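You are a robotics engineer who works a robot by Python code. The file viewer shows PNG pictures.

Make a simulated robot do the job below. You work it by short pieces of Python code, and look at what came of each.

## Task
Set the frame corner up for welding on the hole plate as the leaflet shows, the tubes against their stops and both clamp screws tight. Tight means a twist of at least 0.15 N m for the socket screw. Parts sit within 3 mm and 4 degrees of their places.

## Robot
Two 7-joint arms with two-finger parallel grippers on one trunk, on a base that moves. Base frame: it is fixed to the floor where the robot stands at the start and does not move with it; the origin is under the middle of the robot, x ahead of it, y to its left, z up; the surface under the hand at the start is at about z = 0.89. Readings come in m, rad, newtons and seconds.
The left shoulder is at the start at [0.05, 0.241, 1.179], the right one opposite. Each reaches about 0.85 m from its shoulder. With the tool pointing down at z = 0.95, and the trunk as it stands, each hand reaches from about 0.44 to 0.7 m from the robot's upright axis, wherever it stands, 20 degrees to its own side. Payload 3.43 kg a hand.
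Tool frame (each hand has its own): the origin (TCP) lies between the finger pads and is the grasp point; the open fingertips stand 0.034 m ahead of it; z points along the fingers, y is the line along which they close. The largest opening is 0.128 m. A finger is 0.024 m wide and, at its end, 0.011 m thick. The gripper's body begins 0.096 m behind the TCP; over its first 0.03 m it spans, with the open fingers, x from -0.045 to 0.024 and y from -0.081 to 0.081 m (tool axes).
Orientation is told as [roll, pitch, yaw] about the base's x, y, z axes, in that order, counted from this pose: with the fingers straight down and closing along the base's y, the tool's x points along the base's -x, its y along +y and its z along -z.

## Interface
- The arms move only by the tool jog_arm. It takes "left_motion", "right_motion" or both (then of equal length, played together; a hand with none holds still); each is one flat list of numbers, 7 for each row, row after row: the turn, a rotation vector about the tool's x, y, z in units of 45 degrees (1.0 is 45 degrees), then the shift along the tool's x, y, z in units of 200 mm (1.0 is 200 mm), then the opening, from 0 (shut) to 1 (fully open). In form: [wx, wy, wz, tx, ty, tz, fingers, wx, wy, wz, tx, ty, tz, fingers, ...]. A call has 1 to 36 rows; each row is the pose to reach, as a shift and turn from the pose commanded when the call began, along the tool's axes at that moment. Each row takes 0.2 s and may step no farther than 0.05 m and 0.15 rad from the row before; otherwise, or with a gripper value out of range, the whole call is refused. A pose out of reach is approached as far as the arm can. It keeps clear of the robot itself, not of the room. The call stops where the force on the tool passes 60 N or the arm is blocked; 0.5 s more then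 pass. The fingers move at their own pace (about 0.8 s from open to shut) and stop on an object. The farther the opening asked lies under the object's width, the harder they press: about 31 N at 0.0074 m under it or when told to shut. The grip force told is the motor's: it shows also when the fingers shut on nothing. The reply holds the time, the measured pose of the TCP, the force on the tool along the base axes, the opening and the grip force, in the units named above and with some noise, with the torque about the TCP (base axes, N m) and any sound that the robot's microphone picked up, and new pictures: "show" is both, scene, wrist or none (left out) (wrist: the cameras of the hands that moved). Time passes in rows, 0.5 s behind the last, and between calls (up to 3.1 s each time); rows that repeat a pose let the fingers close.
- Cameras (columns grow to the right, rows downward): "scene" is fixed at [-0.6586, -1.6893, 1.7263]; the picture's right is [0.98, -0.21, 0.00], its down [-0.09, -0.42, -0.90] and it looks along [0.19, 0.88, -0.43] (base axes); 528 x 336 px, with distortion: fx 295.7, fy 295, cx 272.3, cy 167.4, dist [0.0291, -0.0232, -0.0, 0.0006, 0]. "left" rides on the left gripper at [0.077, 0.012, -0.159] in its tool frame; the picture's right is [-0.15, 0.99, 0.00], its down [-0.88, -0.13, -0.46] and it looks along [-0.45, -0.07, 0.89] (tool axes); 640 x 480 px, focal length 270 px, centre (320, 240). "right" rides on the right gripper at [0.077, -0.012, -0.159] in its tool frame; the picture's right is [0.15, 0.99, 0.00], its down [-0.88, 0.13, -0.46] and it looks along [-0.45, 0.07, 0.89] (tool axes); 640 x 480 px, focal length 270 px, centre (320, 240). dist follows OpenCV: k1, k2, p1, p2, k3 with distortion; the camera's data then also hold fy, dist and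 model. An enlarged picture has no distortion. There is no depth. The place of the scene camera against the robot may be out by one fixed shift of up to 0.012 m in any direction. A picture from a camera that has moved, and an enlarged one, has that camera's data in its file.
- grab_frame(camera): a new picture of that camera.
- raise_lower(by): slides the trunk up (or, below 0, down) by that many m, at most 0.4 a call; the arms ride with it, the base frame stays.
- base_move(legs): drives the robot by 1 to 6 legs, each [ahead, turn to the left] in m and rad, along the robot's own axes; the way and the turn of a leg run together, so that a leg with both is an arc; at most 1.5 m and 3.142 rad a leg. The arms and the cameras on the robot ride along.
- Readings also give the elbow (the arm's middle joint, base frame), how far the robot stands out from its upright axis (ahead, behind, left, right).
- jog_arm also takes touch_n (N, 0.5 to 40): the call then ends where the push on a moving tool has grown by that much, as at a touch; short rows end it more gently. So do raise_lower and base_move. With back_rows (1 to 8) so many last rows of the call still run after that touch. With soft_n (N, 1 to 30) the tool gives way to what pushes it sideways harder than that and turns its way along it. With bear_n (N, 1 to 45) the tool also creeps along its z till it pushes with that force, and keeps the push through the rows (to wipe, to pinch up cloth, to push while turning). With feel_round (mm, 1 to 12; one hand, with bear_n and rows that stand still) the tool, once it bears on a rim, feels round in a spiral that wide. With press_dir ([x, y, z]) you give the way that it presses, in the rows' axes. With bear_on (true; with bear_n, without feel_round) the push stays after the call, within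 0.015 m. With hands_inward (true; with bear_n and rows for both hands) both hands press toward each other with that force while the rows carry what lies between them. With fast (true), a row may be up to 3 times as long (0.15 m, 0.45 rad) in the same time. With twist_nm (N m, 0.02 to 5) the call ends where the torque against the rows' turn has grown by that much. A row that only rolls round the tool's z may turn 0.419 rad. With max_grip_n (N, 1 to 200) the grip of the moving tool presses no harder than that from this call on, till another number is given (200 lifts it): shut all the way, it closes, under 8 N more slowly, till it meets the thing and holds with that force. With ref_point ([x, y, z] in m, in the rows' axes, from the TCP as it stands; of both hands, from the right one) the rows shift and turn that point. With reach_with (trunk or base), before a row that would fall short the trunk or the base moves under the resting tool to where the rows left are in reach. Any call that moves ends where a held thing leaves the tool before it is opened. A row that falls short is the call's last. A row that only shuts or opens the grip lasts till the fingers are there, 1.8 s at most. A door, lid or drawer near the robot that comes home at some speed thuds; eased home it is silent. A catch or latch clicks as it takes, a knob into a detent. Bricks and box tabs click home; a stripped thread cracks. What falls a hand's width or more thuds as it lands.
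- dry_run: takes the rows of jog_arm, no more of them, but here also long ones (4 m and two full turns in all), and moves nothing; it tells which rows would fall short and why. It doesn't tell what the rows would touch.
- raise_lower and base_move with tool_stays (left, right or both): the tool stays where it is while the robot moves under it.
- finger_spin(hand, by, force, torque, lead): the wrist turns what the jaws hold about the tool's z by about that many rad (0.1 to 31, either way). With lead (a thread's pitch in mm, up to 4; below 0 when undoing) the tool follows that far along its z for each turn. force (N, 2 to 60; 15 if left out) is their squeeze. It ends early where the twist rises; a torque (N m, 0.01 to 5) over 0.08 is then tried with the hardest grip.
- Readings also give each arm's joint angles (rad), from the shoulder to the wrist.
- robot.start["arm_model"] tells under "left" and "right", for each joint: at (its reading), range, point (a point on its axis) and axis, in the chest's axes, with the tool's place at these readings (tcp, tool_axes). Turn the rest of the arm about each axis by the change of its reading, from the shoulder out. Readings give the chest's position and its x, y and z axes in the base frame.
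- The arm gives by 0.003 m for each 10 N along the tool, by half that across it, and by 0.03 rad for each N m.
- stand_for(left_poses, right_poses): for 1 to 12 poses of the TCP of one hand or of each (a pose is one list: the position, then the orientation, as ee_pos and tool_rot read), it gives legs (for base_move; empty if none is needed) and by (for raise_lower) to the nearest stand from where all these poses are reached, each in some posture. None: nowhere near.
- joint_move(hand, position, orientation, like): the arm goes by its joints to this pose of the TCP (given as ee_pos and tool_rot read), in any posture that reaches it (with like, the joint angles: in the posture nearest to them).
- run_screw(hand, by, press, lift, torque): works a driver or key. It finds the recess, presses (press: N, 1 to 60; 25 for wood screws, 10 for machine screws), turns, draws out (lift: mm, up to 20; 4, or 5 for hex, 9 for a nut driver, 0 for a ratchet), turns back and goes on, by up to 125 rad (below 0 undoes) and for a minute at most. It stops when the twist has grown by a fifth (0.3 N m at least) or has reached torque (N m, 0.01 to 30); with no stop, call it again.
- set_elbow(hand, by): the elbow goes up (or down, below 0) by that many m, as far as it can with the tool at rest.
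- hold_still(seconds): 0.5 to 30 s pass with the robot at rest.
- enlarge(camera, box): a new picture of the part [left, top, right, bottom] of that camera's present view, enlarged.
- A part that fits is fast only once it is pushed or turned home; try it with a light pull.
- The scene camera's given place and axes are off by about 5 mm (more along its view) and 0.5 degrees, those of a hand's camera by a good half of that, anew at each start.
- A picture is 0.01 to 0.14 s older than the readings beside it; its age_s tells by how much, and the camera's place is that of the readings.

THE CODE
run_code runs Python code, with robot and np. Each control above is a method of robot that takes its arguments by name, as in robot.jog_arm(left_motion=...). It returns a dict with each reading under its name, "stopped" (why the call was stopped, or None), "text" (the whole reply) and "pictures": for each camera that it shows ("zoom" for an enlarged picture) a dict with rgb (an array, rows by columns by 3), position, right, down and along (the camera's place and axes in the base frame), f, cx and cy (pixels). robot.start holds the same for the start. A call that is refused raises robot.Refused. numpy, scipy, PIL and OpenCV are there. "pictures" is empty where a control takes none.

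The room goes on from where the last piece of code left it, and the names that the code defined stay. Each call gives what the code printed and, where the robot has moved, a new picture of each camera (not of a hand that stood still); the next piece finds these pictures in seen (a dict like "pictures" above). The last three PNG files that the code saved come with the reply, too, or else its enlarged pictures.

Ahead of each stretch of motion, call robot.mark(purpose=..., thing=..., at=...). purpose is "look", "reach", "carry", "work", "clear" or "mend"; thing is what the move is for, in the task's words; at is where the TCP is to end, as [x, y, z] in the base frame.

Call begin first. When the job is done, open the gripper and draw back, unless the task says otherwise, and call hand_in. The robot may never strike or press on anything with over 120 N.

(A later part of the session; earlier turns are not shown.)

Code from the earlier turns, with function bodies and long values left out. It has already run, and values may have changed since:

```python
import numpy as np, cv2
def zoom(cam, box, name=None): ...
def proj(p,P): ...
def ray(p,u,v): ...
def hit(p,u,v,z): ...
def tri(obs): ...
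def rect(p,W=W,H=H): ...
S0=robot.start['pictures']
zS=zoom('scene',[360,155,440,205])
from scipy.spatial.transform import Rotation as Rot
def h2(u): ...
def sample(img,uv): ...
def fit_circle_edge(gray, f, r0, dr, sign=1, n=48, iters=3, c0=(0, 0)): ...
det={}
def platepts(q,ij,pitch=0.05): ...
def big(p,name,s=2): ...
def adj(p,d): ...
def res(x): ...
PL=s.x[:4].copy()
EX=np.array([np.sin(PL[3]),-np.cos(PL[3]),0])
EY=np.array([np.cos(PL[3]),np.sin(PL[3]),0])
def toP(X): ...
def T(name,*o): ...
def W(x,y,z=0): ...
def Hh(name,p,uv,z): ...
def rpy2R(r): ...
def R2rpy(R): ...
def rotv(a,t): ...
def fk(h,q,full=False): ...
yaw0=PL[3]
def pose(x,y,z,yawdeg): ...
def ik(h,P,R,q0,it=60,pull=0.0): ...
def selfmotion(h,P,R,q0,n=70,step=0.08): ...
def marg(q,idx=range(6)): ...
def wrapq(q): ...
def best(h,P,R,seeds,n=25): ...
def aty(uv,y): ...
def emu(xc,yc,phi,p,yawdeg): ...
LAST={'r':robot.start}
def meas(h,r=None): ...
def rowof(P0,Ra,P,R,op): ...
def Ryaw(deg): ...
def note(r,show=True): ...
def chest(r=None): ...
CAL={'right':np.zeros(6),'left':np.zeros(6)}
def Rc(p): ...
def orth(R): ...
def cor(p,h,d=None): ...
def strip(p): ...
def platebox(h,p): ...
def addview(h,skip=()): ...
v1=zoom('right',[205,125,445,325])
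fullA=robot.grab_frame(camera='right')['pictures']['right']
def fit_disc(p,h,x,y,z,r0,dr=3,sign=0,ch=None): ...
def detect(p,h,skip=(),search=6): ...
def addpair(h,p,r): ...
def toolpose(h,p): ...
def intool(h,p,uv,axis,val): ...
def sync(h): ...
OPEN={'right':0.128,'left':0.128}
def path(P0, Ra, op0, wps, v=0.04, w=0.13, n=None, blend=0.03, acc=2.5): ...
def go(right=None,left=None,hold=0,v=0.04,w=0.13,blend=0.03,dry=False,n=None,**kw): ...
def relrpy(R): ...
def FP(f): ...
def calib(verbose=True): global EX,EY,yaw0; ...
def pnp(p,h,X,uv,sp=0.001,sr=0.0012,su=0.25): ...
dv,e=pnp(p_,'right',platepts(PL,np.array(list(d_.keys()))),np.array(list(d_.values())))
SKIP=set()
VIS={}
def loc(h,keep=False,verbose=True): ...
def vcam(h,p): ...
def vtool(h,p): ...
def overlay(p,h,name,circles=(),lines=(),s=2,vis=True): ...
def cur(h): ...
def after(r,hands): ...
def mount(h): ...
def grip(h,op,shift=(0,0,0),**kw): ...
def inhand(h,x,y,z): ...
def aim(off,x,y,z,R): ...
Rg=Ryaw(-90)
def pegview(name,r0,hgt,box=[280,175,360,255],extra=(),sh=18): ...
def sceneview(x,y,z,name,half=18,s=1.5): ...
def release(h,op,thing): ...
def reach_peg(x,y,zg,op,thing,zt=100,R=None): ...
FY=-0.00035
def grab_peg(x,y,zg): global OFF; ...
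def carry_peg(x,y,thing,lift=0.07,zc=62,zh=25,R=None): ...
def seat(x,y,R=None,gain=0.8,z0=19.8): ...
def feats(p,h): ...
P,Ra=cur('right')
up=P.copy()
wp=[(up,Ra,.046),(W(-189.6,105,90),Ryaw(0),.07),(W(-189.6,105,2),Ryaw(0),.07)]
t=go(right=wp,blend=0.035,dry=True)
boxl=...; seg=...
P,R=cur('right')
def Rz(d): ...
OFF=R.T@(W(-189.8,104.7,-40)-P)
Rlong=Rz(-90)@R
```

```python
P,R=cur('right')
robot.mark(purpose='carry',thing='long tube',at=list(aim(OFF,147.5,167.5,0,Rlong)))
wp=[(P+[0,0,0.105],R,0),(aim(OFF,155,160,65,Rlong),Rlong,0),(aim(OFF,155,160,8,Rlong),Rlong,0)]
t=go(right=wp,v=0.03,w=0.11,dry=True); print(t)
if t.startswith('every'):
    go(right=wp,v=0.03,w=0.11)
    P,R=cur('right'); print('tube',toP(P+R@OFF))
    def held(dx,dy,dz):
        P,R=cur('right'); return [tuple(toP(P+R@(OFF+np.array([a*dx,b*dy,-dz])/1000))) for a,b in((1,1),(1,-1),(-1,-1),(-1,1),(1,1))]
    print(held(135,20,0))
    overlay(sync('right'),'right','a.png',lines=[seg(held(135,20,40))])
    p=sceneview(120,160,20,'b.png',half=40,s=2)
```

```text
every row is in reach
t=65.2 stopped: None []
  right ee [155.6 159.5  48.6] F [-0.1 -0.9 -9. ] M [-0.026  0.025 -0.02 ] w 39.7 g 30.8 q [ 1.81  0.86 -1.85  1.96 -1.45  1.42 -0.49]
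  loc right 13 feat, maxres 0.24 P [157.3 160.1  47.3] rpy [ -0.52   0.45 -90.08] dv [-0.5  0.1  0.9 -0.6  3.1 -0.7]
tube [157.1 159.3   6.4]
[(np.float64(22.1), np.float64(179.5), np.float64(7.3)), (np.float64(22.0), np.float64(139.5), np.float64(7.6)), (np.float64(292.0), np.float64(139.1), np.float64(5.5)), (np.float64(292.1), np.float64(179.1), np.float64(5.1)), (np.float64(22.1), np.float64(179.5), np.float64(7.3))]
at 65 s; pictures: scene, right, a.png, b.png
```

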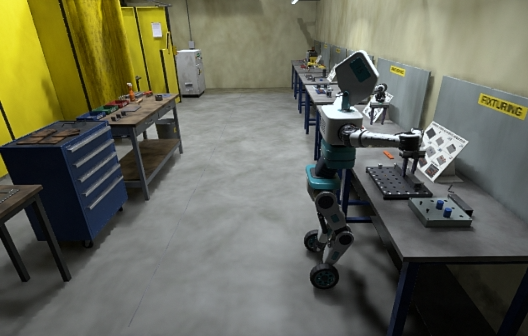

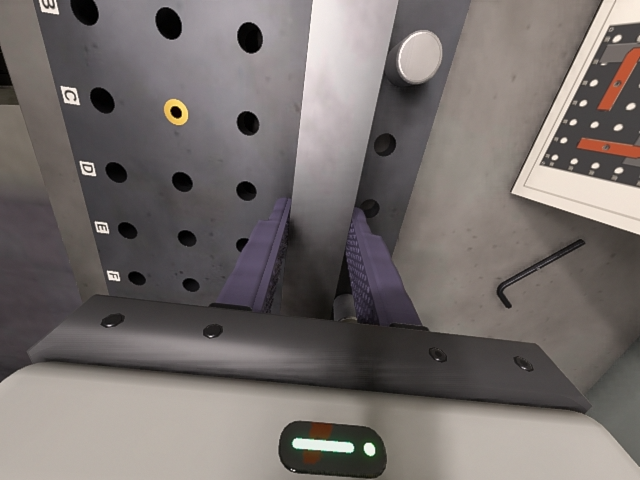

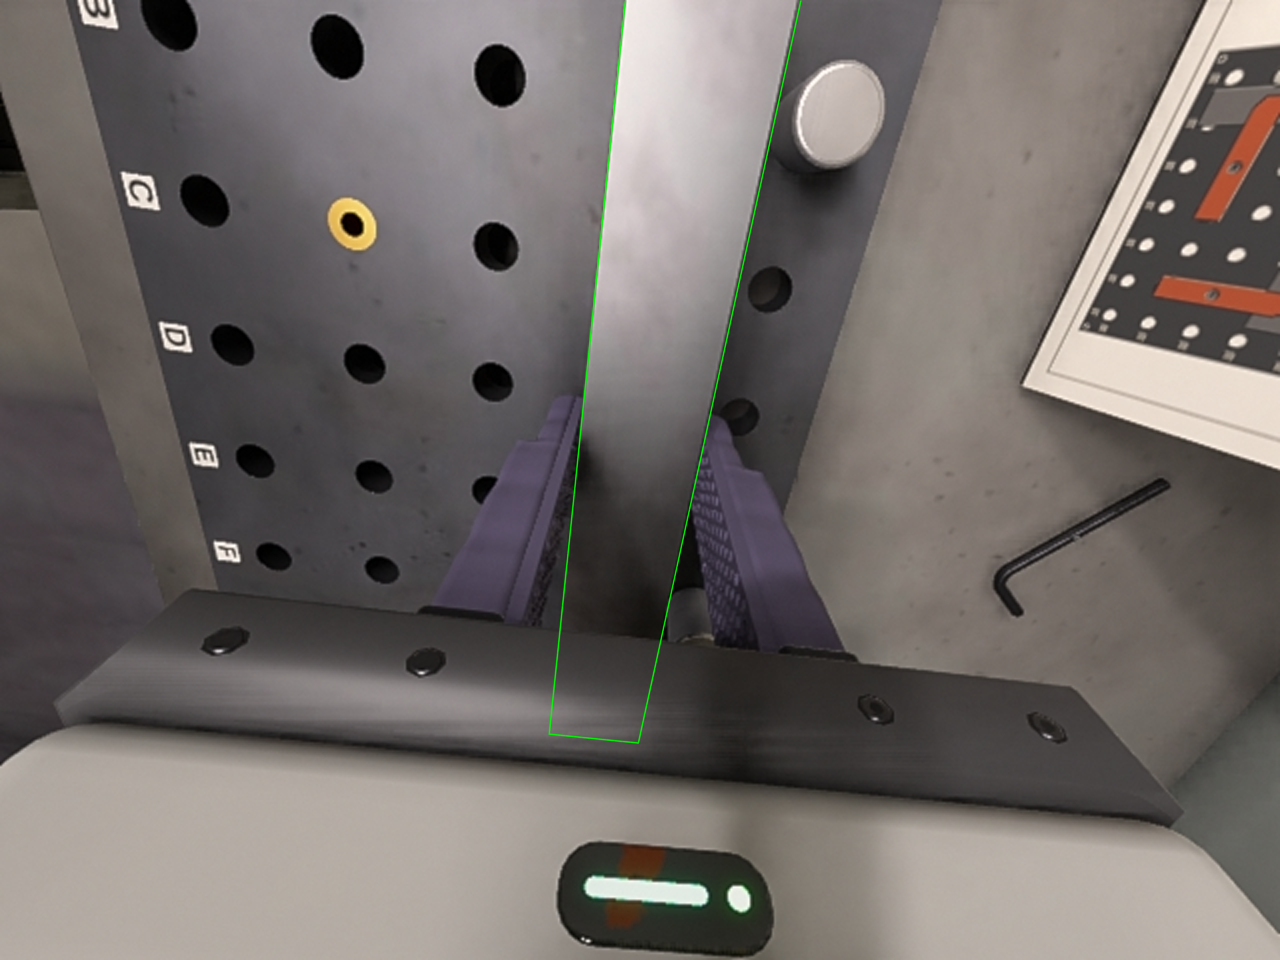

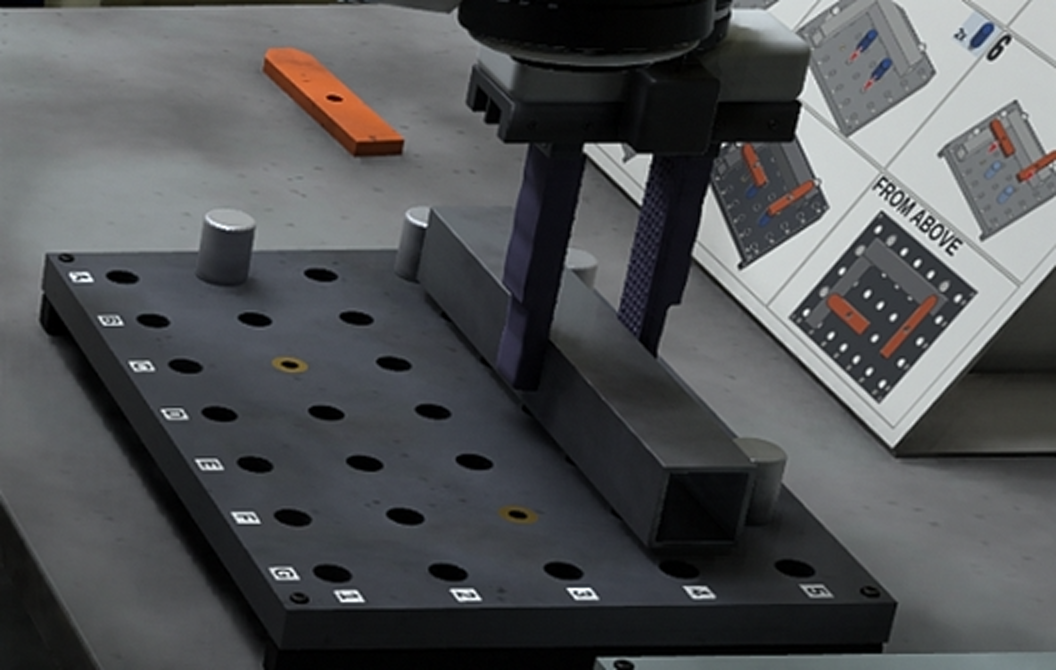

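```python
Rlong=rpy2R([0,np.radians(0.11),yaw0-np.pi/2])
r=go(right=[(aim(OFF,151.5,165.5,1.8,Rlong),Rlong,0),(aim(OFF,151.3,169,1.6,Rlong),Rlong,0)],v=0.003,blend=0.002,touch_n=5)
P,R=cur('right'); print('tube',toP(P+R@OFF)); print(np.array(held(135,20,0)))
```

```text
t=66.8 stopped: None []
  right ee [150.2 169.   45.2] F [-1.  -3.2 -8.3] M [-0.105 -0.033  0.03 ] w 39.7 g 30.9 q [ 1.8   0.82 -1.85  1.92 -1.46  1.41 -0.49]
  loc right 11 feat, maxres 0.13 P [151.6 168.6  43.8] rpy [-2.400e-01 -8.000e-02 -8.999e+01] dv [ 0.2  1.5 -0.6 -0.7  1.  -1.1]
tube [151.8 168.1   2.9]
[[ 16.8 188.    2.6]
 [ 16.8 148.    2.8]
 [286.8 148.1   3.2]
 [286.8 188.1   3. ]
 [ 16.8 188.    2.6]]
at 67 s; pictures: scene, right, 349_zoom.png
```

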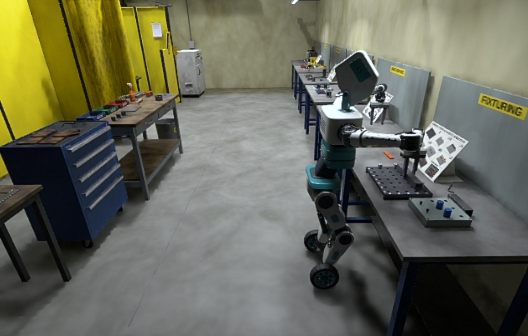

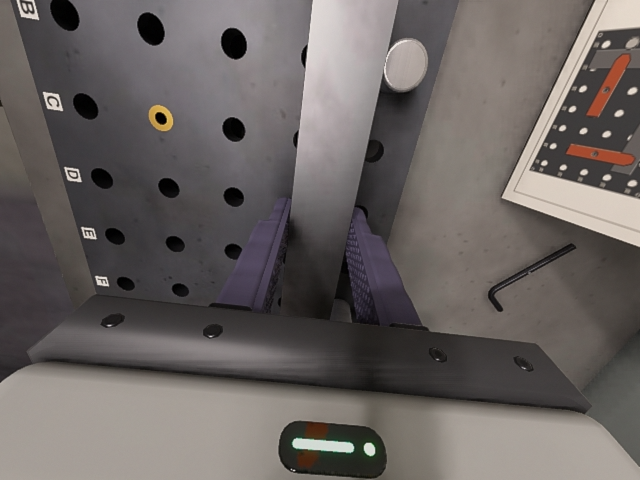

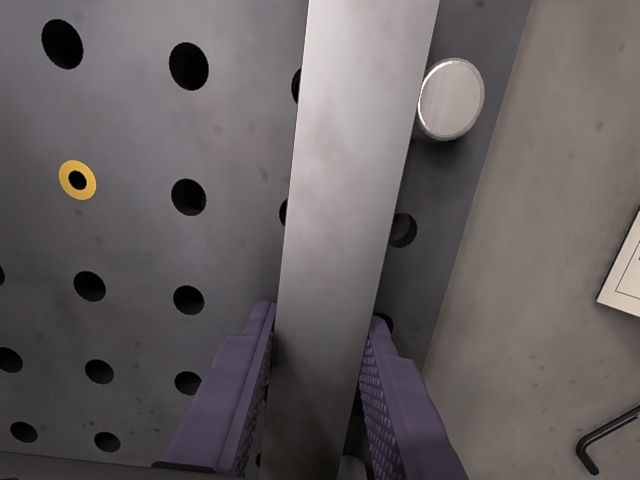

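```python
def nudge(h,d,n,op=None,hold=0,**kw):
    P,R=cur(h); op=OPEN[h] if op is None else op
    dv=R.T@(EX*d[0]+EY*d[1]+np.array([0,0,d[2]]))/1000/0.2
    rows=[]
    for k in list(range(1,n+1))+[n]*hold: rows+=[0,0,0,*map(float,dv*k/n),op/0.128]
    r=robot.jog_arm(**{h+'_motion':rows},**kw); OPEN[h]=op
    return after(r,[h])
r=nudge('right',(-6.5,0,-1.5),6,touch_n=5)
P,R=cur('right'); print('tube',toP(P+R@OFF)); print(np.array(held(135,20,0)))
p=sceneview(20,160,20,'b.png',half=18,s=2)
```

```text
t=68.3 stopped: stopped in row 5 (right hand): the force on the tool changed by as much as was asked; the commanded pose now lies on the row's line, as far along as the tool got ["stopped in row 5 (right hand): the force on the tool changed by as much as was asked; the commanded pose now lies on the row's line, as far along as the tool got"]
  right ee [148.1 168.8  43.3] F [ 1.  -3.1 -8.1] M [-0.098  0.03  -0.02 ] w 39.7 g 30.9 q [ 1.79  0.81 -1.85  1.92 -1.46  1.41 -0.48]
  loc right 11 feat, maxres 0.14 P [148.8 168.8  42.2] rpy [ -0.45  -0.25 -89.99] dv [-0.3  1.3  1.4 -1.6  0.1  0.6]
tube [149.1 168.1   1.3]
[[ 14.1 188.1   0.6]
 [ 14.1 148.1   0.9]
 [284.1 148.1   2.1]
 [284.1 188.1   1.8]
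 [ 14.1 188.1   0.6]]
at 68 s; pictures: scene, b.png
```

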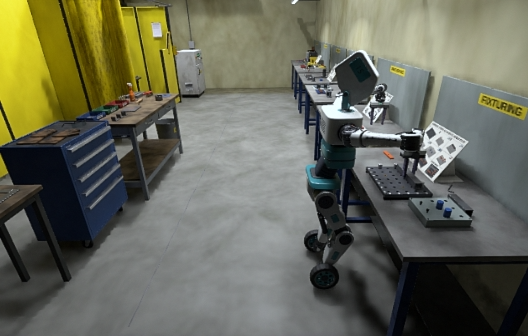

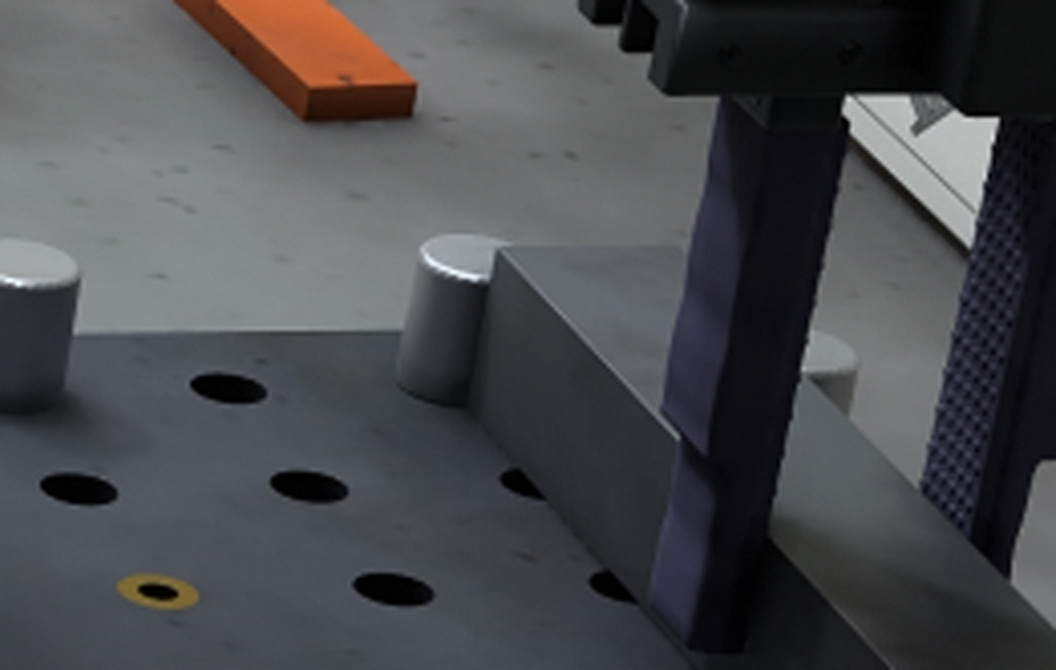

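```python
CAL['scene']=np.zeros(6); VIS['scene']=np.zeros(6)
# scene camera against the plate, from the start picture's holes
ij=np.array(list(det['S'].keys())); uv=np.array([v[0] for v in det['S'].values()])
d,e=pnp(zS,'scene',platepts(PL,ij),uv,sp=0.008,sr=0.008,su=0.15); CAL['scene']=d; print(d,e)
def sover(x,y,z,name,half,circles=(),lines=(),s=2):
    uv=proj(cor(S0['scene'],'scene'),W(x,y,z))[0]; p=zoom('scene',[int(uv[0]-half),int(uv[1]-half*.64),int(uv[0]+half),int(uv[1]+half*.64)])
    overlay(p,'scene',name,circles,lines,s=s); return p
HOLES=[(i*50,j*50,0,8) for i in range(7) for j in range(5)]
def cuboid(x0,x1,y0,y1,z0,z1): return [boxl(x0,x1,y0,y1,z0),boxl(x0,x1,y0,y1,z1)]+[[(x,y,z0),(x,y,z1)] for x in(x0,x1) for y in(y0,y1)]
pa=sover(20,160,20,'a.png',10,HOLES+[(0,150,0,12.5),(0,150,31,12.5)],cuboid(12.3,282.3,148,188,0.7,40.7))
pb=sover(280,168,20,'b.png',12,HOLES,cuboid(12.3,282.3,148,188,1.9,41.9))
```

```text
[-0.00164944 -0.00643302  0.00512494  0.00143603 -0.00393318  0.01246163] 0.13618218054259046
at 68 s; pictures: a.png, b.png
```

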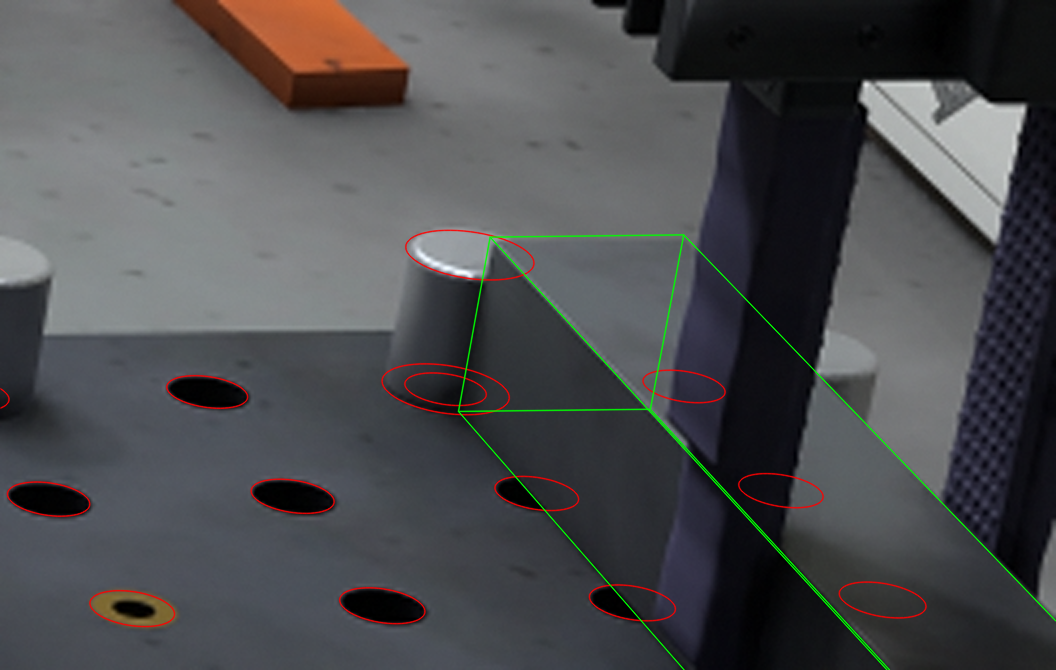

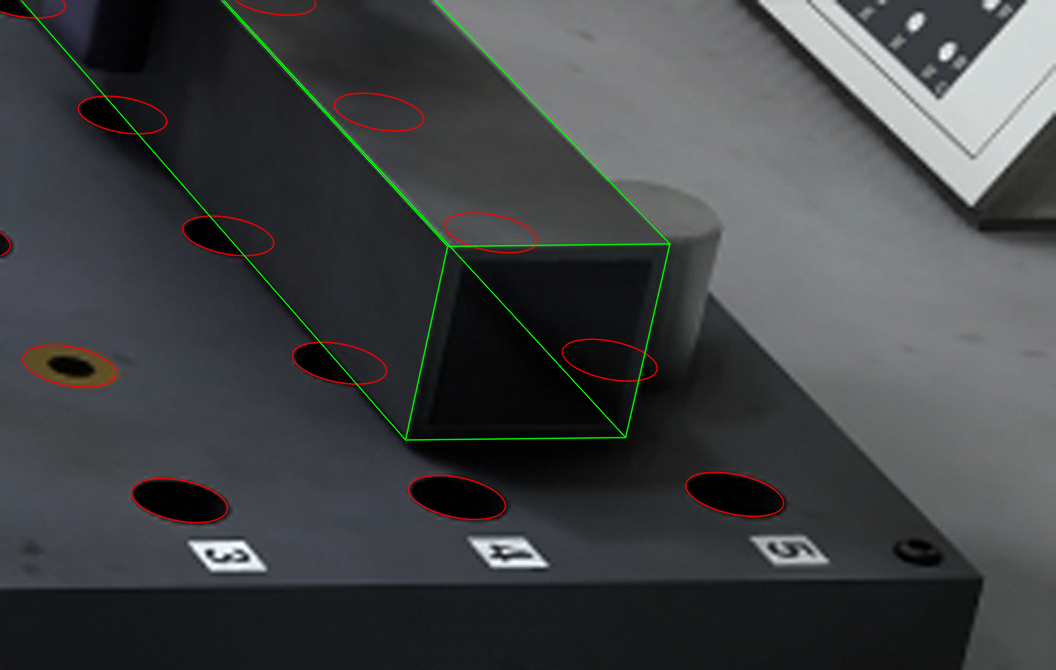

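```python
r=nudge('right',(-0.7,0,-5),5,touch_n=11)
P,R=cur('right'); print('tube',toP(P+R@OFF)); print(np.array(held(135,20,0)))
```

```text
t=69.5 stopped: None []
  right ee [148.2 168.3  42.4] F [ 3.3 -4.5 -2.3] M [-0.107  0.407  0.05 ] w 39.7 g 31.0 q [ 1.79  0.82 -1.85  1.92 -1.47  1.4  -0.48]
  loc right 11 feat, maxres 0.11 P [148.9 168.5  41.2] rpy [-7.000e-02  1.300e-01 -8.999e+01] dv [-1.2  0.5 -0.  -0.   0.9 -1.5]
tube [148.9 168.1   0.3]
[[ 1.390e+01  1.881e+02  6.000e-01]
 [ 1.390e+01  1.481e+02  6.000e-01]
 [ 2.839e+02  1.481e+02 -0.000e+00]
 [ 2.839e+02  1.881e+02 -1.000e-01]
 [ 1.390e+01  1.881e+02  6.000e-01]]
at 70 s; pictures: scene, 368_zoom.png
```

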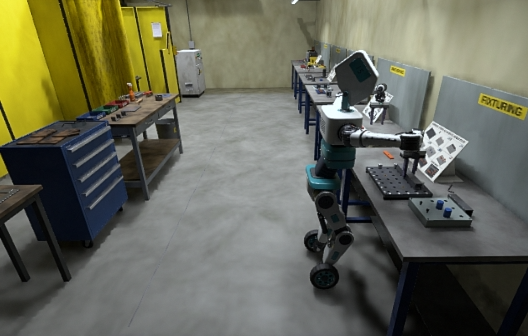

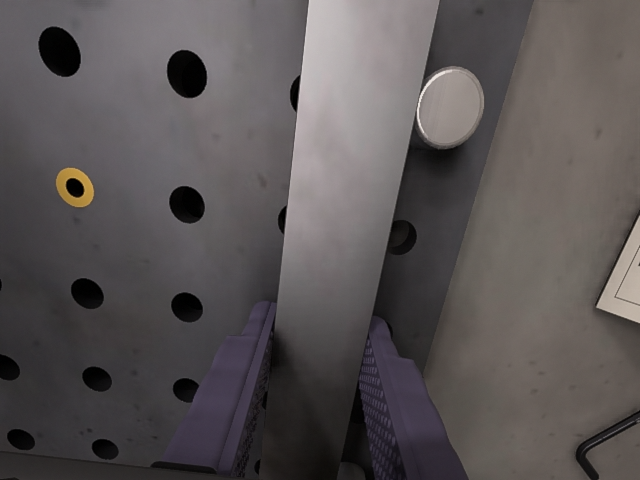

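```python
release('right',0.052,'long tube')
for i in range(6): SKIP.add((i,3))
pa=sover(150,160,20,'a.png',36,HOLES,cuboid(12.3,282.3,148,188,0,40))
overlay(sync('right'),'right','b.png',lines=[seg(boxl(12.3,282.3,148,188,40))],circles=[(50,200,31,12.5),(250,200,31,12.5)])
vv=dict(v1); 
for uv in((191,314),(160,308),(125,312),(60,365),(0,408),(1033,432),(1070,435),(1110,462),(1170,535),(1212,571),(1247,579),(1279,610)):
    print(uv,(intool('right',v1,h2(uv),0,0.0125)*1000).round(1))
for uv in((443,124),(457,123),(497,131),(450,250)):
    print(uv,toP(hit(cor(fullA,'right',CAL['right']+dv),*uv,PL[2])))
```

```text
t=71.2 stopped: None []
  right ee [147.9 168.4  42.1] F [ 0.2  1.  -0.2] M [-0.008 -0.012  0.   ] w 52.0 g 0.2 q [ 1.78  0.82 -1.85  1.92 -1.47  1.4  -0.48]
  loc right 11 feat, maxres 0.12 P [148.6 168.6  41. ] rpy [ -0.11   0.12 -90.  ] dv [-1.1  0.5 -0.  -0.1  0.7 -1.3]
(191, 314) [ 12.5 -65.5  28.2]
(160, 308) [ 12.5 -70.3  28.9]
(125, 312) [ 12.5 -74.1  25. ]
(60, 365) [ 12.5 -74.6   1.2]
(0, 408) [ 12.5 -75.6 -14.8]
(1033, 432) [12.5 64.9 28.6]
(1070, 435) [12.5 71.2 29.6]
(1110, 462) [12.5 74.4 20. ]
(1170, 535) [12.5 74.1 -4.8]
(1212, 571) [ 12.5  75.9 -14.6]
(1247, 579) [ 12.5  80.1 -15.6]
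(1279, 610) [ 12.5  80.7 -23.3]
(443, 124) [332.9 296.2   0. ]
(457, 123) [330.1 309.3   0. ]
(497, 131) [331.2 350.8   0. ]
(450, 250) [466.3 354.1   0. ]
at 71 s; pictures: scene, right, a.png, b.png
```

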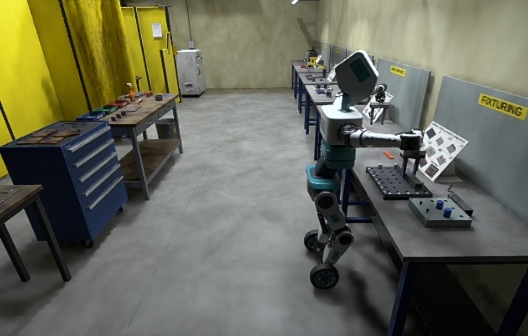

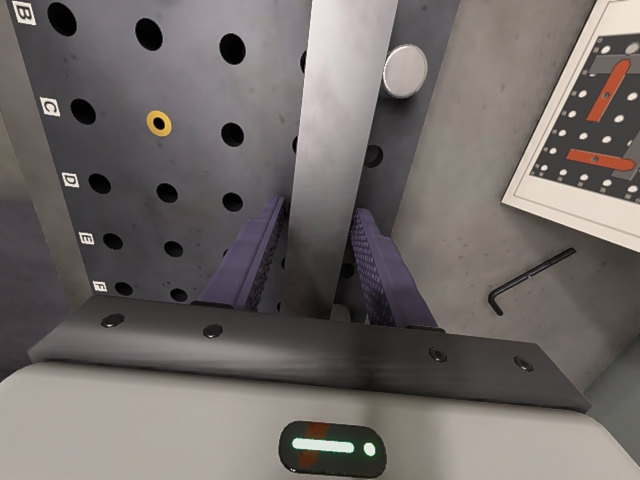

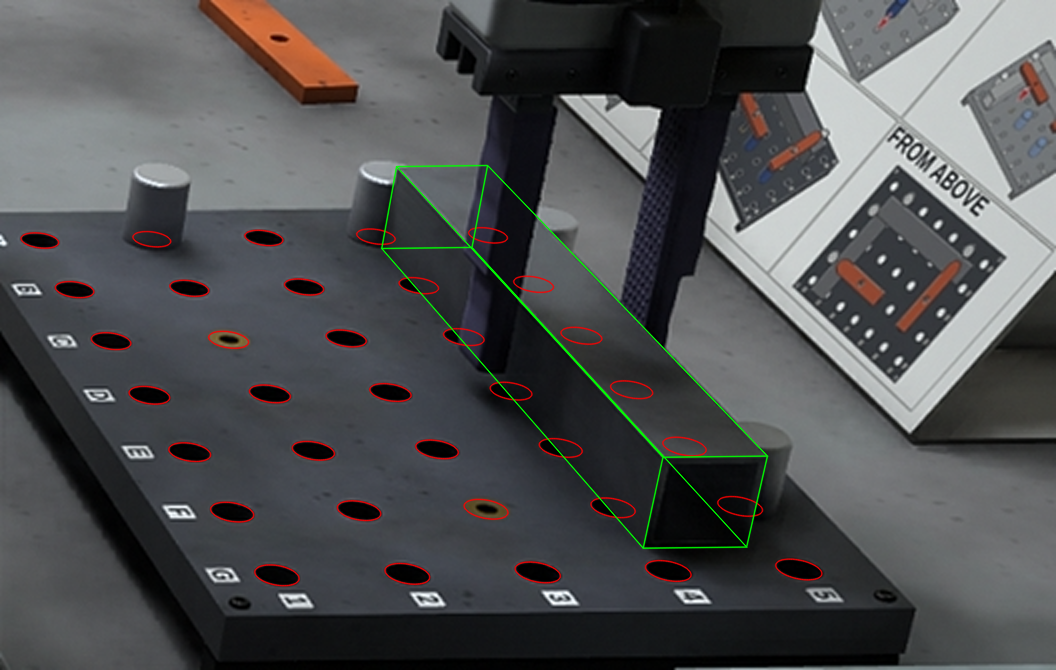

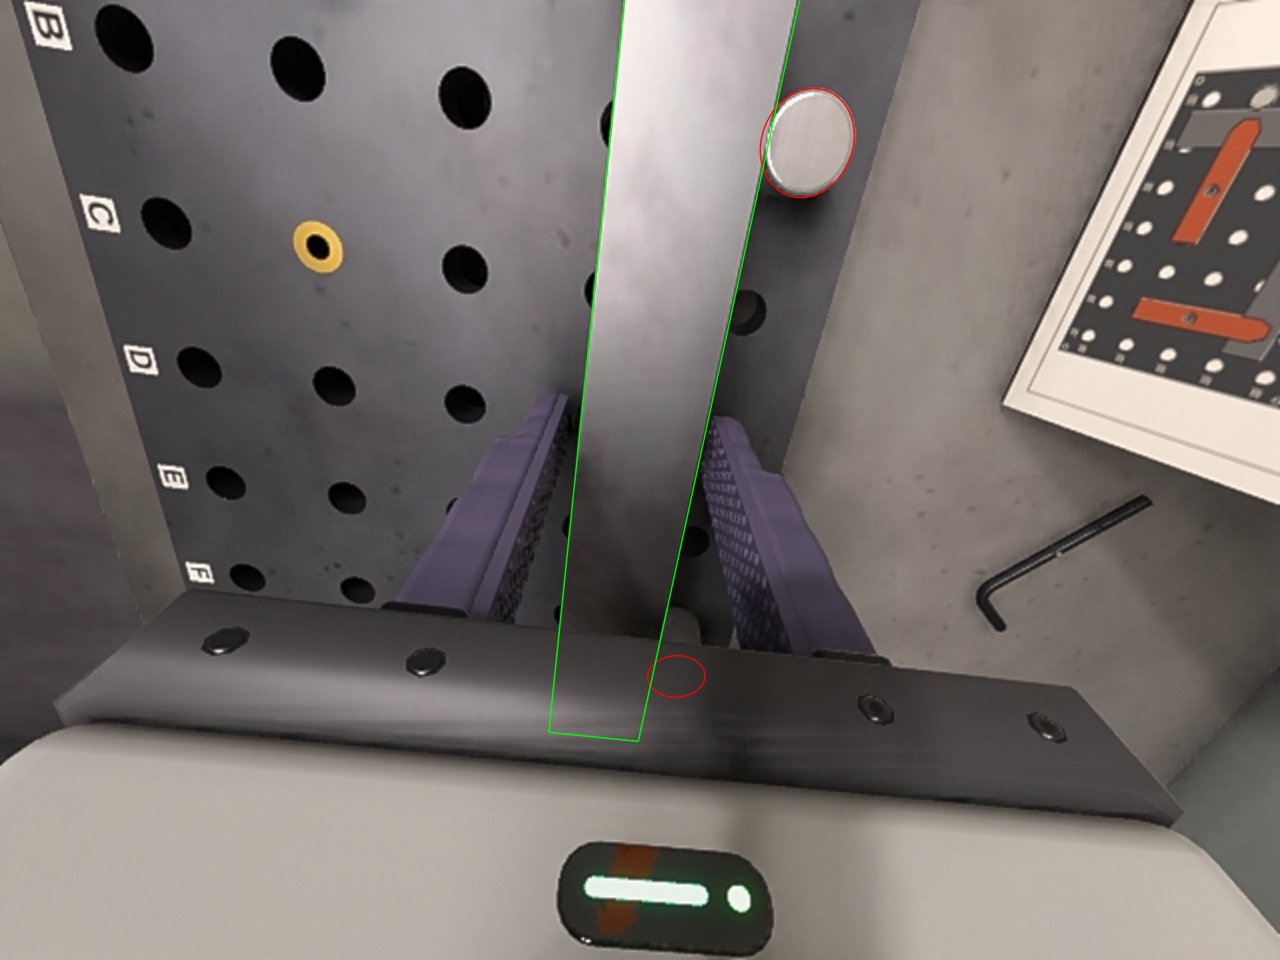

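```python
P,Ra=cur('right'); up=P.copy(); up[2]=W(0,0,100)[2]
wp=[(up,Ra,.052),(W(392.5,330.3,98),Rg,.049),(W(392.5,330.3,48),Rg,.049)]
t=go(right=wp+[(W(392.5,330.3,2),Rg,.049)],blend=0.035,dry=True); print(t)
if t.startswith('every'):
    robot.mark(purpose='reach',thing='short tube',at=list(W(392.5,330.3,2)))
    go(right=wp,blend=0.035)
    overlay(zoom('right',[190,90,450,320]),'right','a.png',lines=[seg(boxl(330.5,490.5,310,350,0)),seg(boxl(380.2,580.5,80.3,290.3,5))])
```

```text
every row is in reach
t=74.2 stopped: None []
  right ee [391.4 331.4  46.2] F [ 0.6  0.3 -0.3] M [-0.001 -0.041  0.01 ] w 50.0 g 0.0 q [ 1.66  0.75 -1.78  0.81 -1.42  1.5  -1.52]
  loc right 5 feat, maxres 0.25 P [392.3 332.2  46.2] rpy [  0.15  -0.1  -89.87] dv [ 0.3  0.8 -0.  -0.2  0.9 -0.7]
at 74 s; pictures: scene, right, a.png
```

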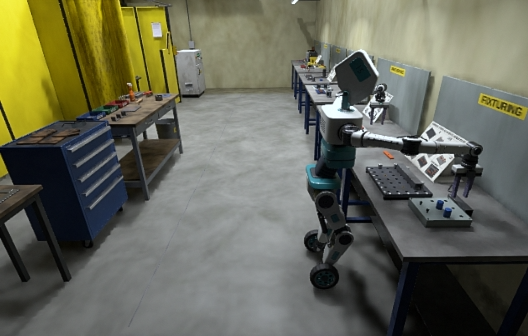

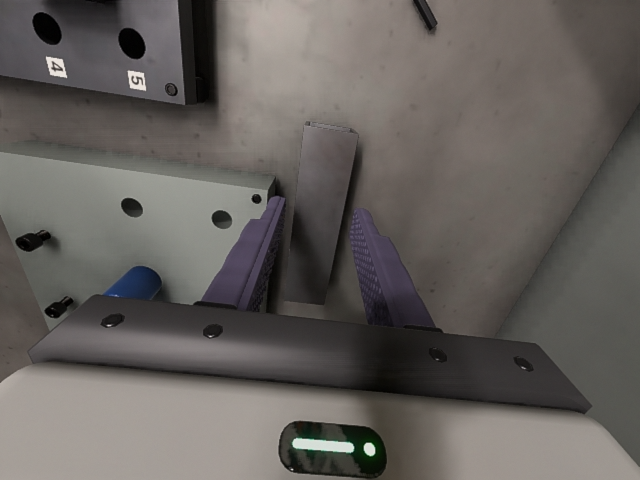

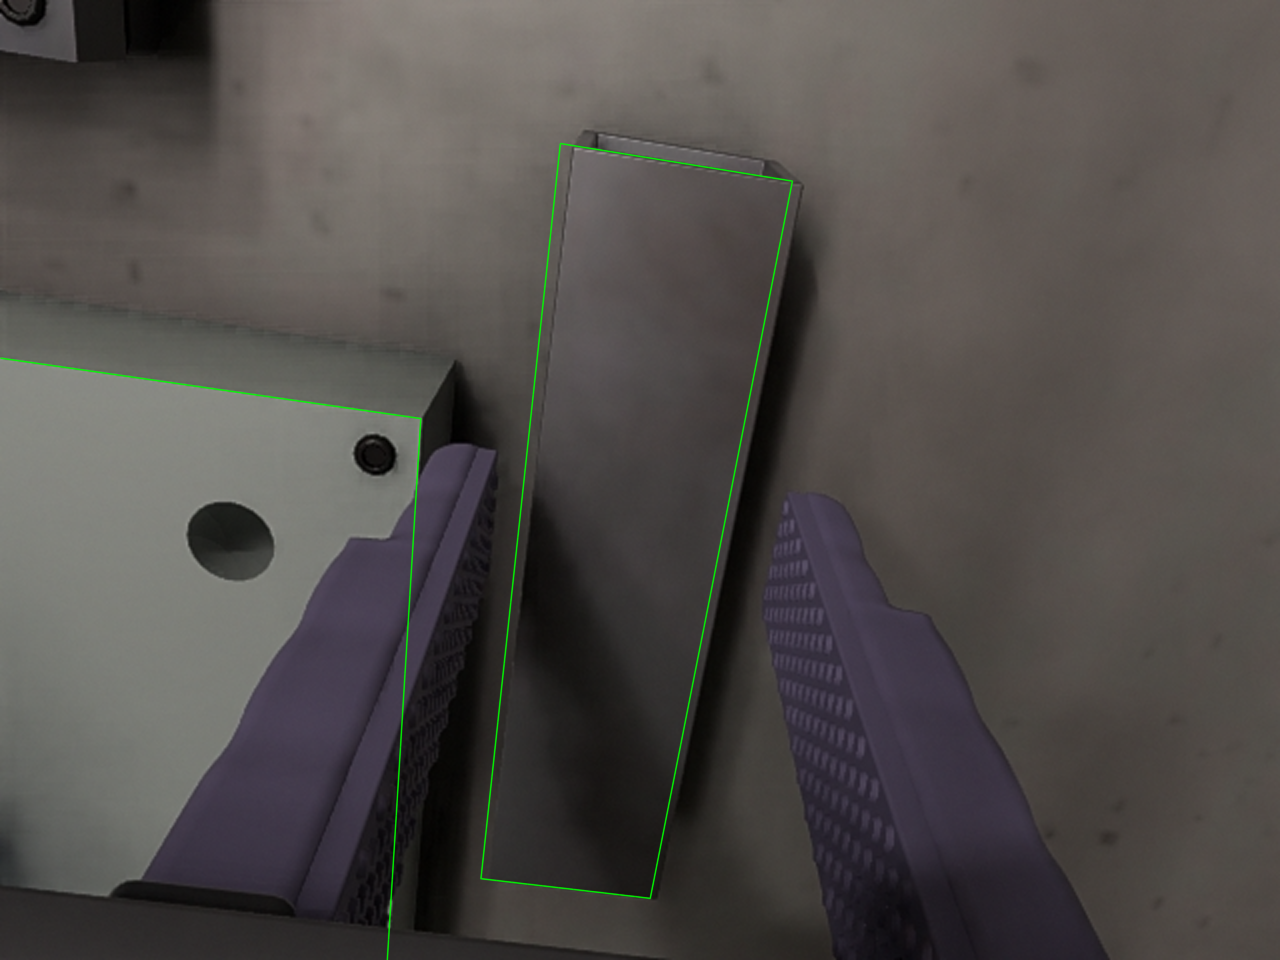

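```python
z=zoom('right',[190,90,450,320]); c=vcam('right',z)
cs_=np.array([toP(hit(c,*h2(uv),PL[2])) for uv in((573,148),(802,185),(488,877),(658,897))]); print(cs_)
ty=cs_[:,1].mean(); tx=cs_[:2,0].mean()+80; print(tx,ty)
go(right=[(W(tx-18,ty+0.3,2.5),Rg,.049)],v=0.02)
P,R=cur('right'); q=toP(P)
grip('right',0,shift=(0,ty+0.35-q[1],0))
P,R=cur('right'); OFF=R.T@(W(tx,ty,-40)-P); OFF[1]=FY; print(OFF*1000,relrpy(R)); pit=relrpy(R)[1]
overlay(zoom('right',[190,60,450,320]),'right','a.png',lines=[seg(held(80,20,40))])
```

```text
[[330.9 312.3   0. ]
 [330.9 351.9   0. ]
 [489.9 311.7   0. ]
 [490.  351.9   0. ]]
410.9 331.95000000000005
t=75.6 stopped: None []
  right ee [390.6 333.6   3.4] F [ 0.5 -0.1 -0.6] M [0.017 0.014 0.02 ] w 50.0 g 0.1 q [ 1.57  0.74 -1.78  0.78 -1.43  1.42 -1.53]
  loc right 3 feat, maxres 0.05 P [391.7 333.3   2.8] rpy [  0.12  -0.15 -89.89] dv [ 0.5  0.9 -0.7 -0.2 -0.2 -0.4]
t=76.8 stopped: None []
  right ee [391.9 332.1   4.2] F [-0.6  0.2 -0.4] M [-0.024  0.015 -0.02 ] w 39.9 g 31.1 q [ 1.57  0.74 -1.78  0.79 -1.43  1.42 -1.53]
  loc right 3 feat, maxres 0.05 P [392.7 332.4   4. ] rpy [  0.12  -0.13 -89.86] dv [-0.8  1.  -0.4 -0.2 -0.3 -0. ]
[-18.12059263  -0.35        44.04948894] [  0.12  -0.13 -89.86]
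at 77 s; pictures: scene, right, a.png
```

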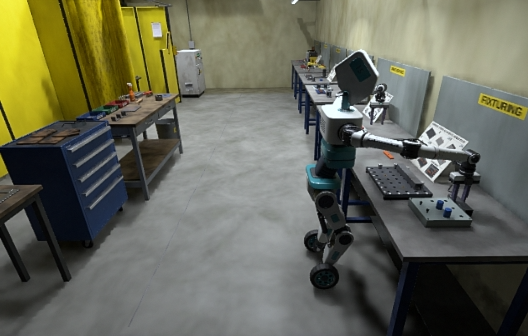

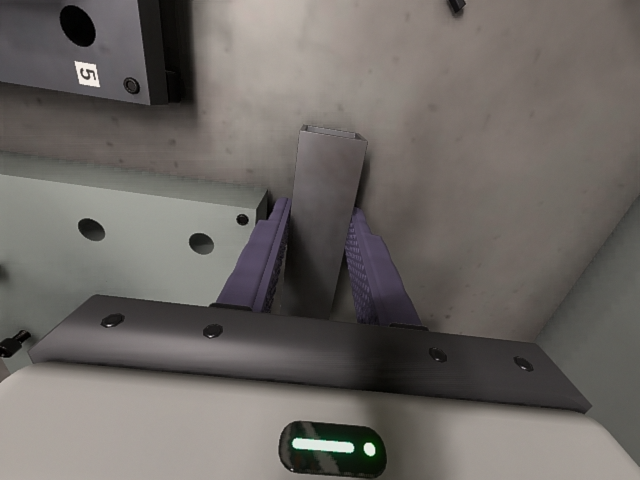

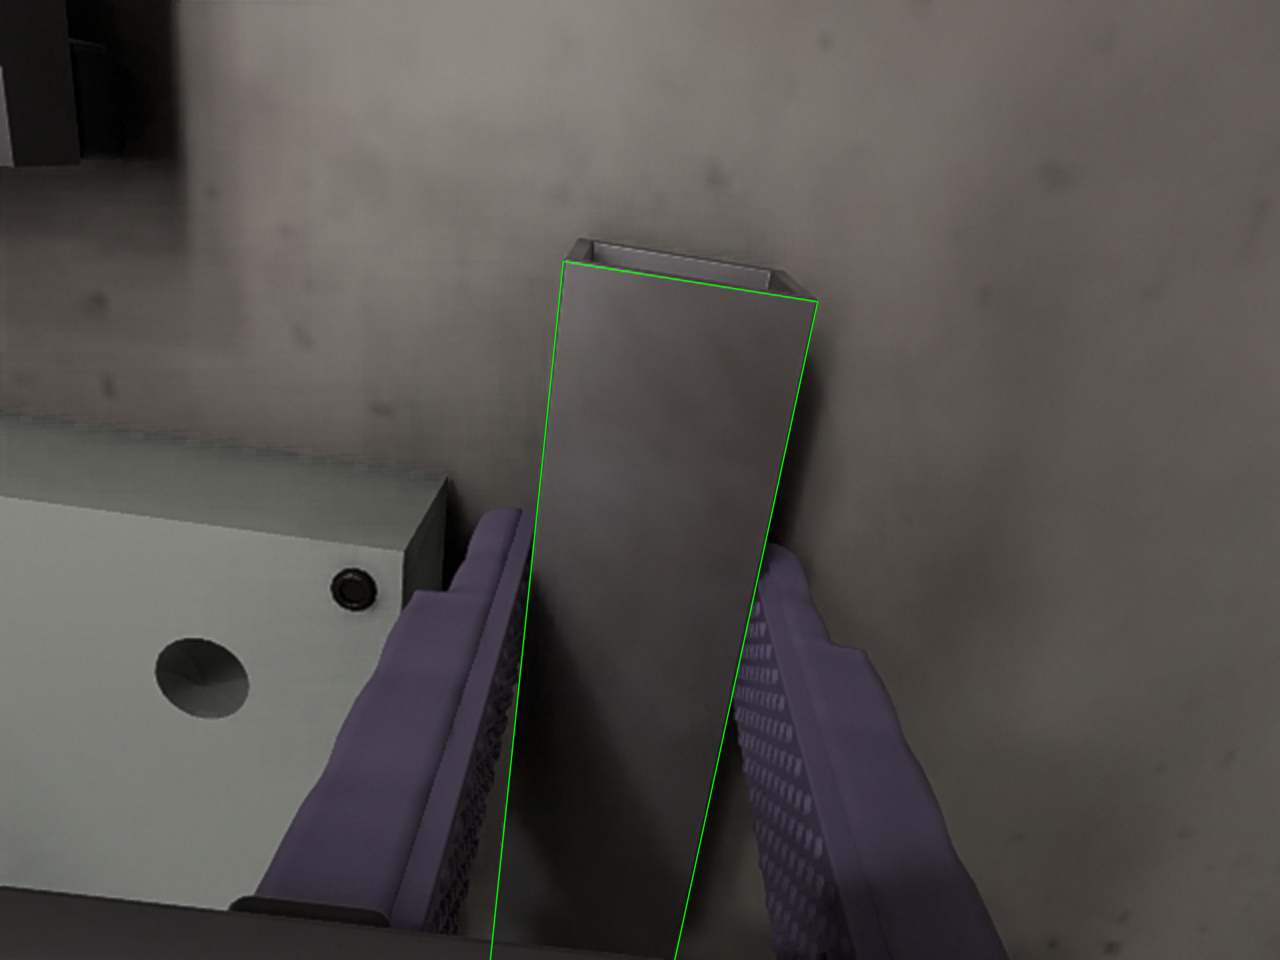

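```python
P,R=cur('right'); Rshort=rpy2R([0,np.radians(pit),yaw0-np.pi])
robot.mark(purpose='carry',thing='short tube',at=list(aim(OFF,32.3,68,0,Rshort)))
wp=[(P+[0,0,0.115],R,0),(aim(OFF,40,62,72,Rshort),Rshort,0),(aim(OFF,40,62,9,Rshort),Rshort,0)]
t=go(right=wp,v=0.03,w=0.11,blend=0.025,dry=True); print(t)
if t.startswith('every'):
    KEEP=True; go(right=wp,v=0.03,w=0.11,blend=0.025); KEEP=False
    P,R=cur('right'); print('tube',toP(P+R@OFF)); print(np.array(held(80,20,0)))
    overlay(zoom('right',[190,30,450,320]),'right','a.png',lines=[seg(held(80,20,40)),seg(boxl(12.3,282.3,148,188,40))],circles=[(0,150,31,12.5),(0,50,31,12.5),(50,200,31,12.5)])
    p=sceneview(30,80,20,'b.png',half=28,s=2)
```

```text
every row is in reach
t=78.8 stopped: stopped in row 8 (right hand): the held thing left the tool; the commanded pose is now the measured one ['stopped in row 8 (right hand): the held thing left the tool; the commanded pose is now the measured one']
  right ee [352.3 305.8 120.7] F [ 0.5  0.2 -0.8] M [-0.006  0.029  0.01 ] w 0.0 g 24.1 q [ 1.86  0.83 -1.83  1.08 -1.39  1.62 -1.16]
  loc right 6 feat, maxres 0.12 P [354.  305.6 119.3] rpy [  0.35  -0.46 -99.37] dv [ 0.2  0.3  0.6 -0.4  1.3 -0.7]
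tube [372.2 302.5  75.3]
[[296.6 335.3  74.8]
 [290.1 295.8  74.6]
 [447.9 269.8  75.9]
 [454.4 309.2  76.1]
 [296.6 335.3  74.8]]
at 79 s; pictures: scene, right, a.png, b.png
```

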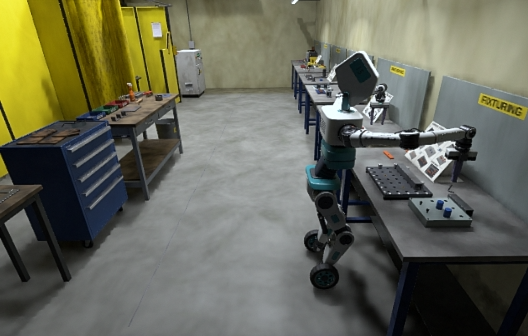

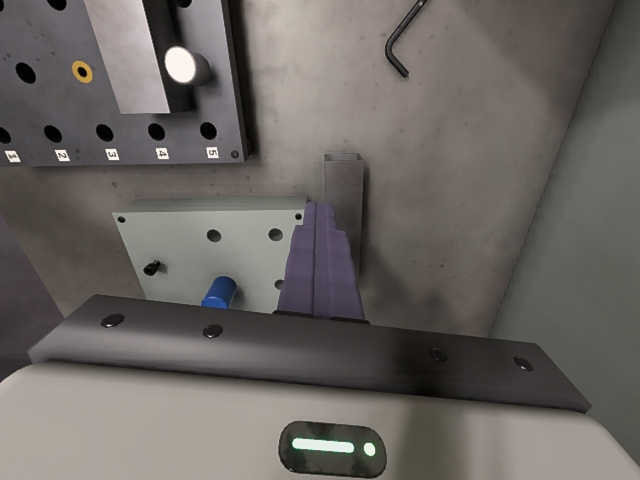

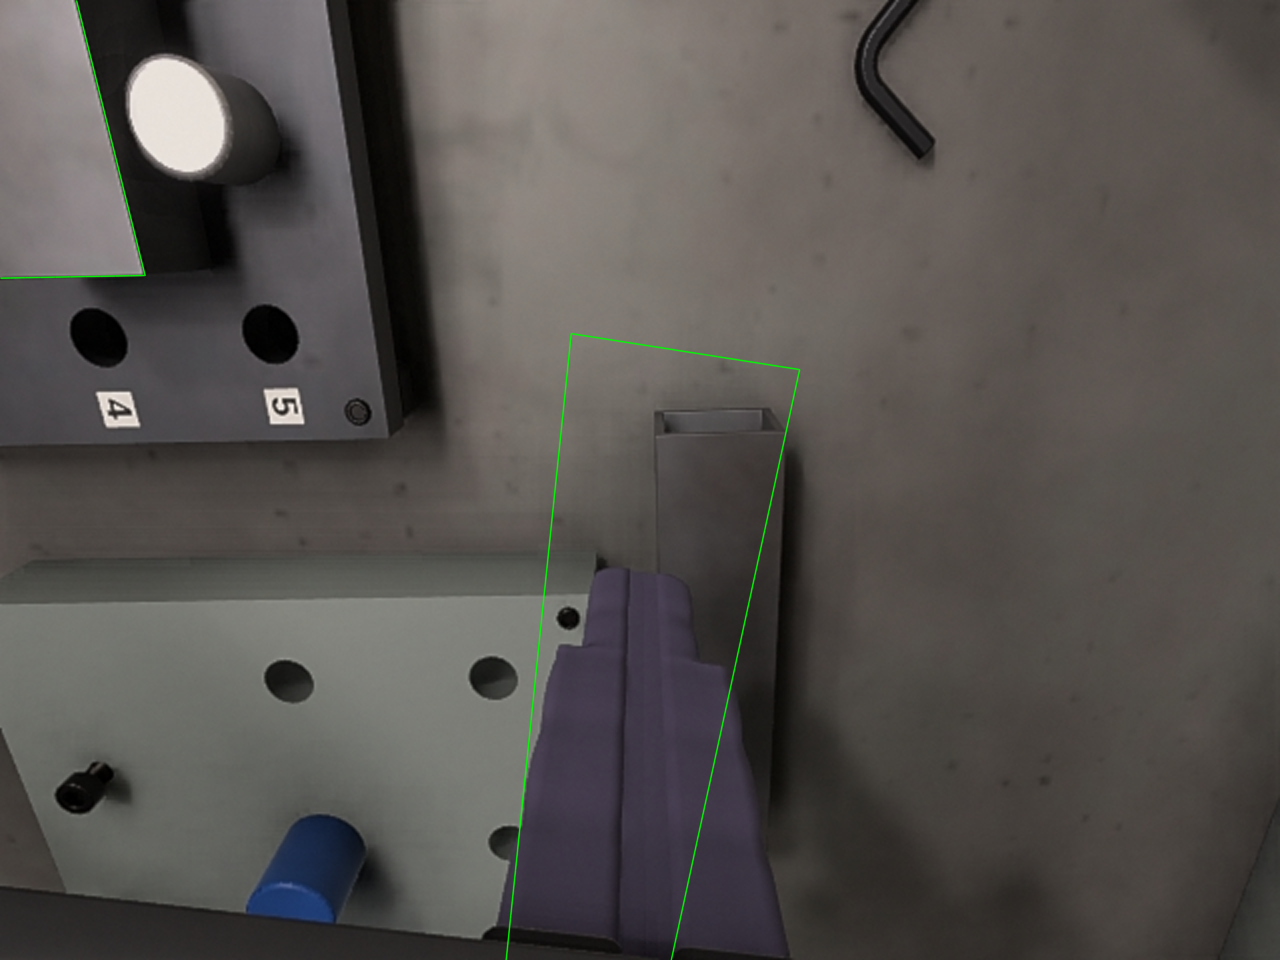

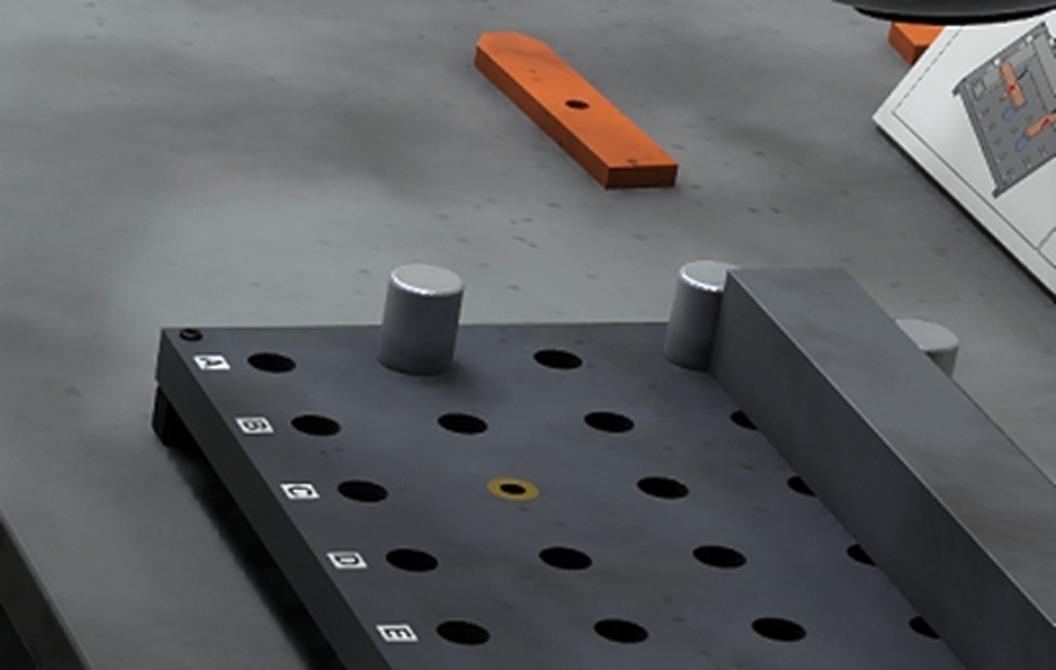

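```python
print(LAST['r']['text'])
z=zoom('right',[280,135,400,225]); big(z,'a.png'); zc=vcam('right',z)
z0=zoom('right',[190,30,450,320]); c=vcam('right',z0)
print(np.array([toP(hit(c,*h2(uv),PL[2])) for uv in((656,435),(785,432),(768,850))]))
sover(410,332,-20,'b.png',26,[],cuboid(330.9,490.5,312,352,-40,0))
```

```text
time_s: 78.8
left_ee_pos: [0.5576, 0.281, 1.0883]
left_tool_rot: [0.001, 0.0, 1.354]
left_force: [0.4, 1.0, -0.1]
left_moment: [0.04, -0.01, 0.01]
left_width: 0.0705
left_grasp_force: 0.1
left_joint angles: [2.004, 1.213, -1.614, 1.791, -1.337, 1.888, -0.976]
left_elbow: [0.3494, 0.4742, 1.2246]
right_ee_pos: [0.5529, -0.5193, 1.0154]
right_tool_rot: [0.003, -0.008, -1.946]
right_force: [0.1, -0.5, -0.8]
right_moment: [0.03, 0.0, 0.01]
right_width: 0.0
right_grasp_force: 24.1
right_joint angles: [1.861, 0.826, -1.834, 1.082, -1.386, 1.618, -1.162]
right_elbow: [0.2501, -0.5082, 1.2318]
right joints allow a turn about the tool's z of: [4.189, -1.745]
trunk travel left (down, up): [-0.344, 0.057]
robot x, y, heading: [0.078, -0.0086, -0.203]
stands out: [0.631, 0.28, 0.586, 0.521]
chest position: [0.0818, -0.0088, 1.174]
chest axes: [[0.9799, -0.1994, -0.0005], [0.1994, 0.9799, 0.0002], [0.0005, -0.0003, 1.0]]
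stopped in row 8 (right hand): the held thing left the tool; the commanded pose is now the measured one
[[330.6 312.    0. ]
 [330.4 351.4   0. ]
 [489.4 354.1   0. ]]
at 79 s; pictures: a.png, b.png
```

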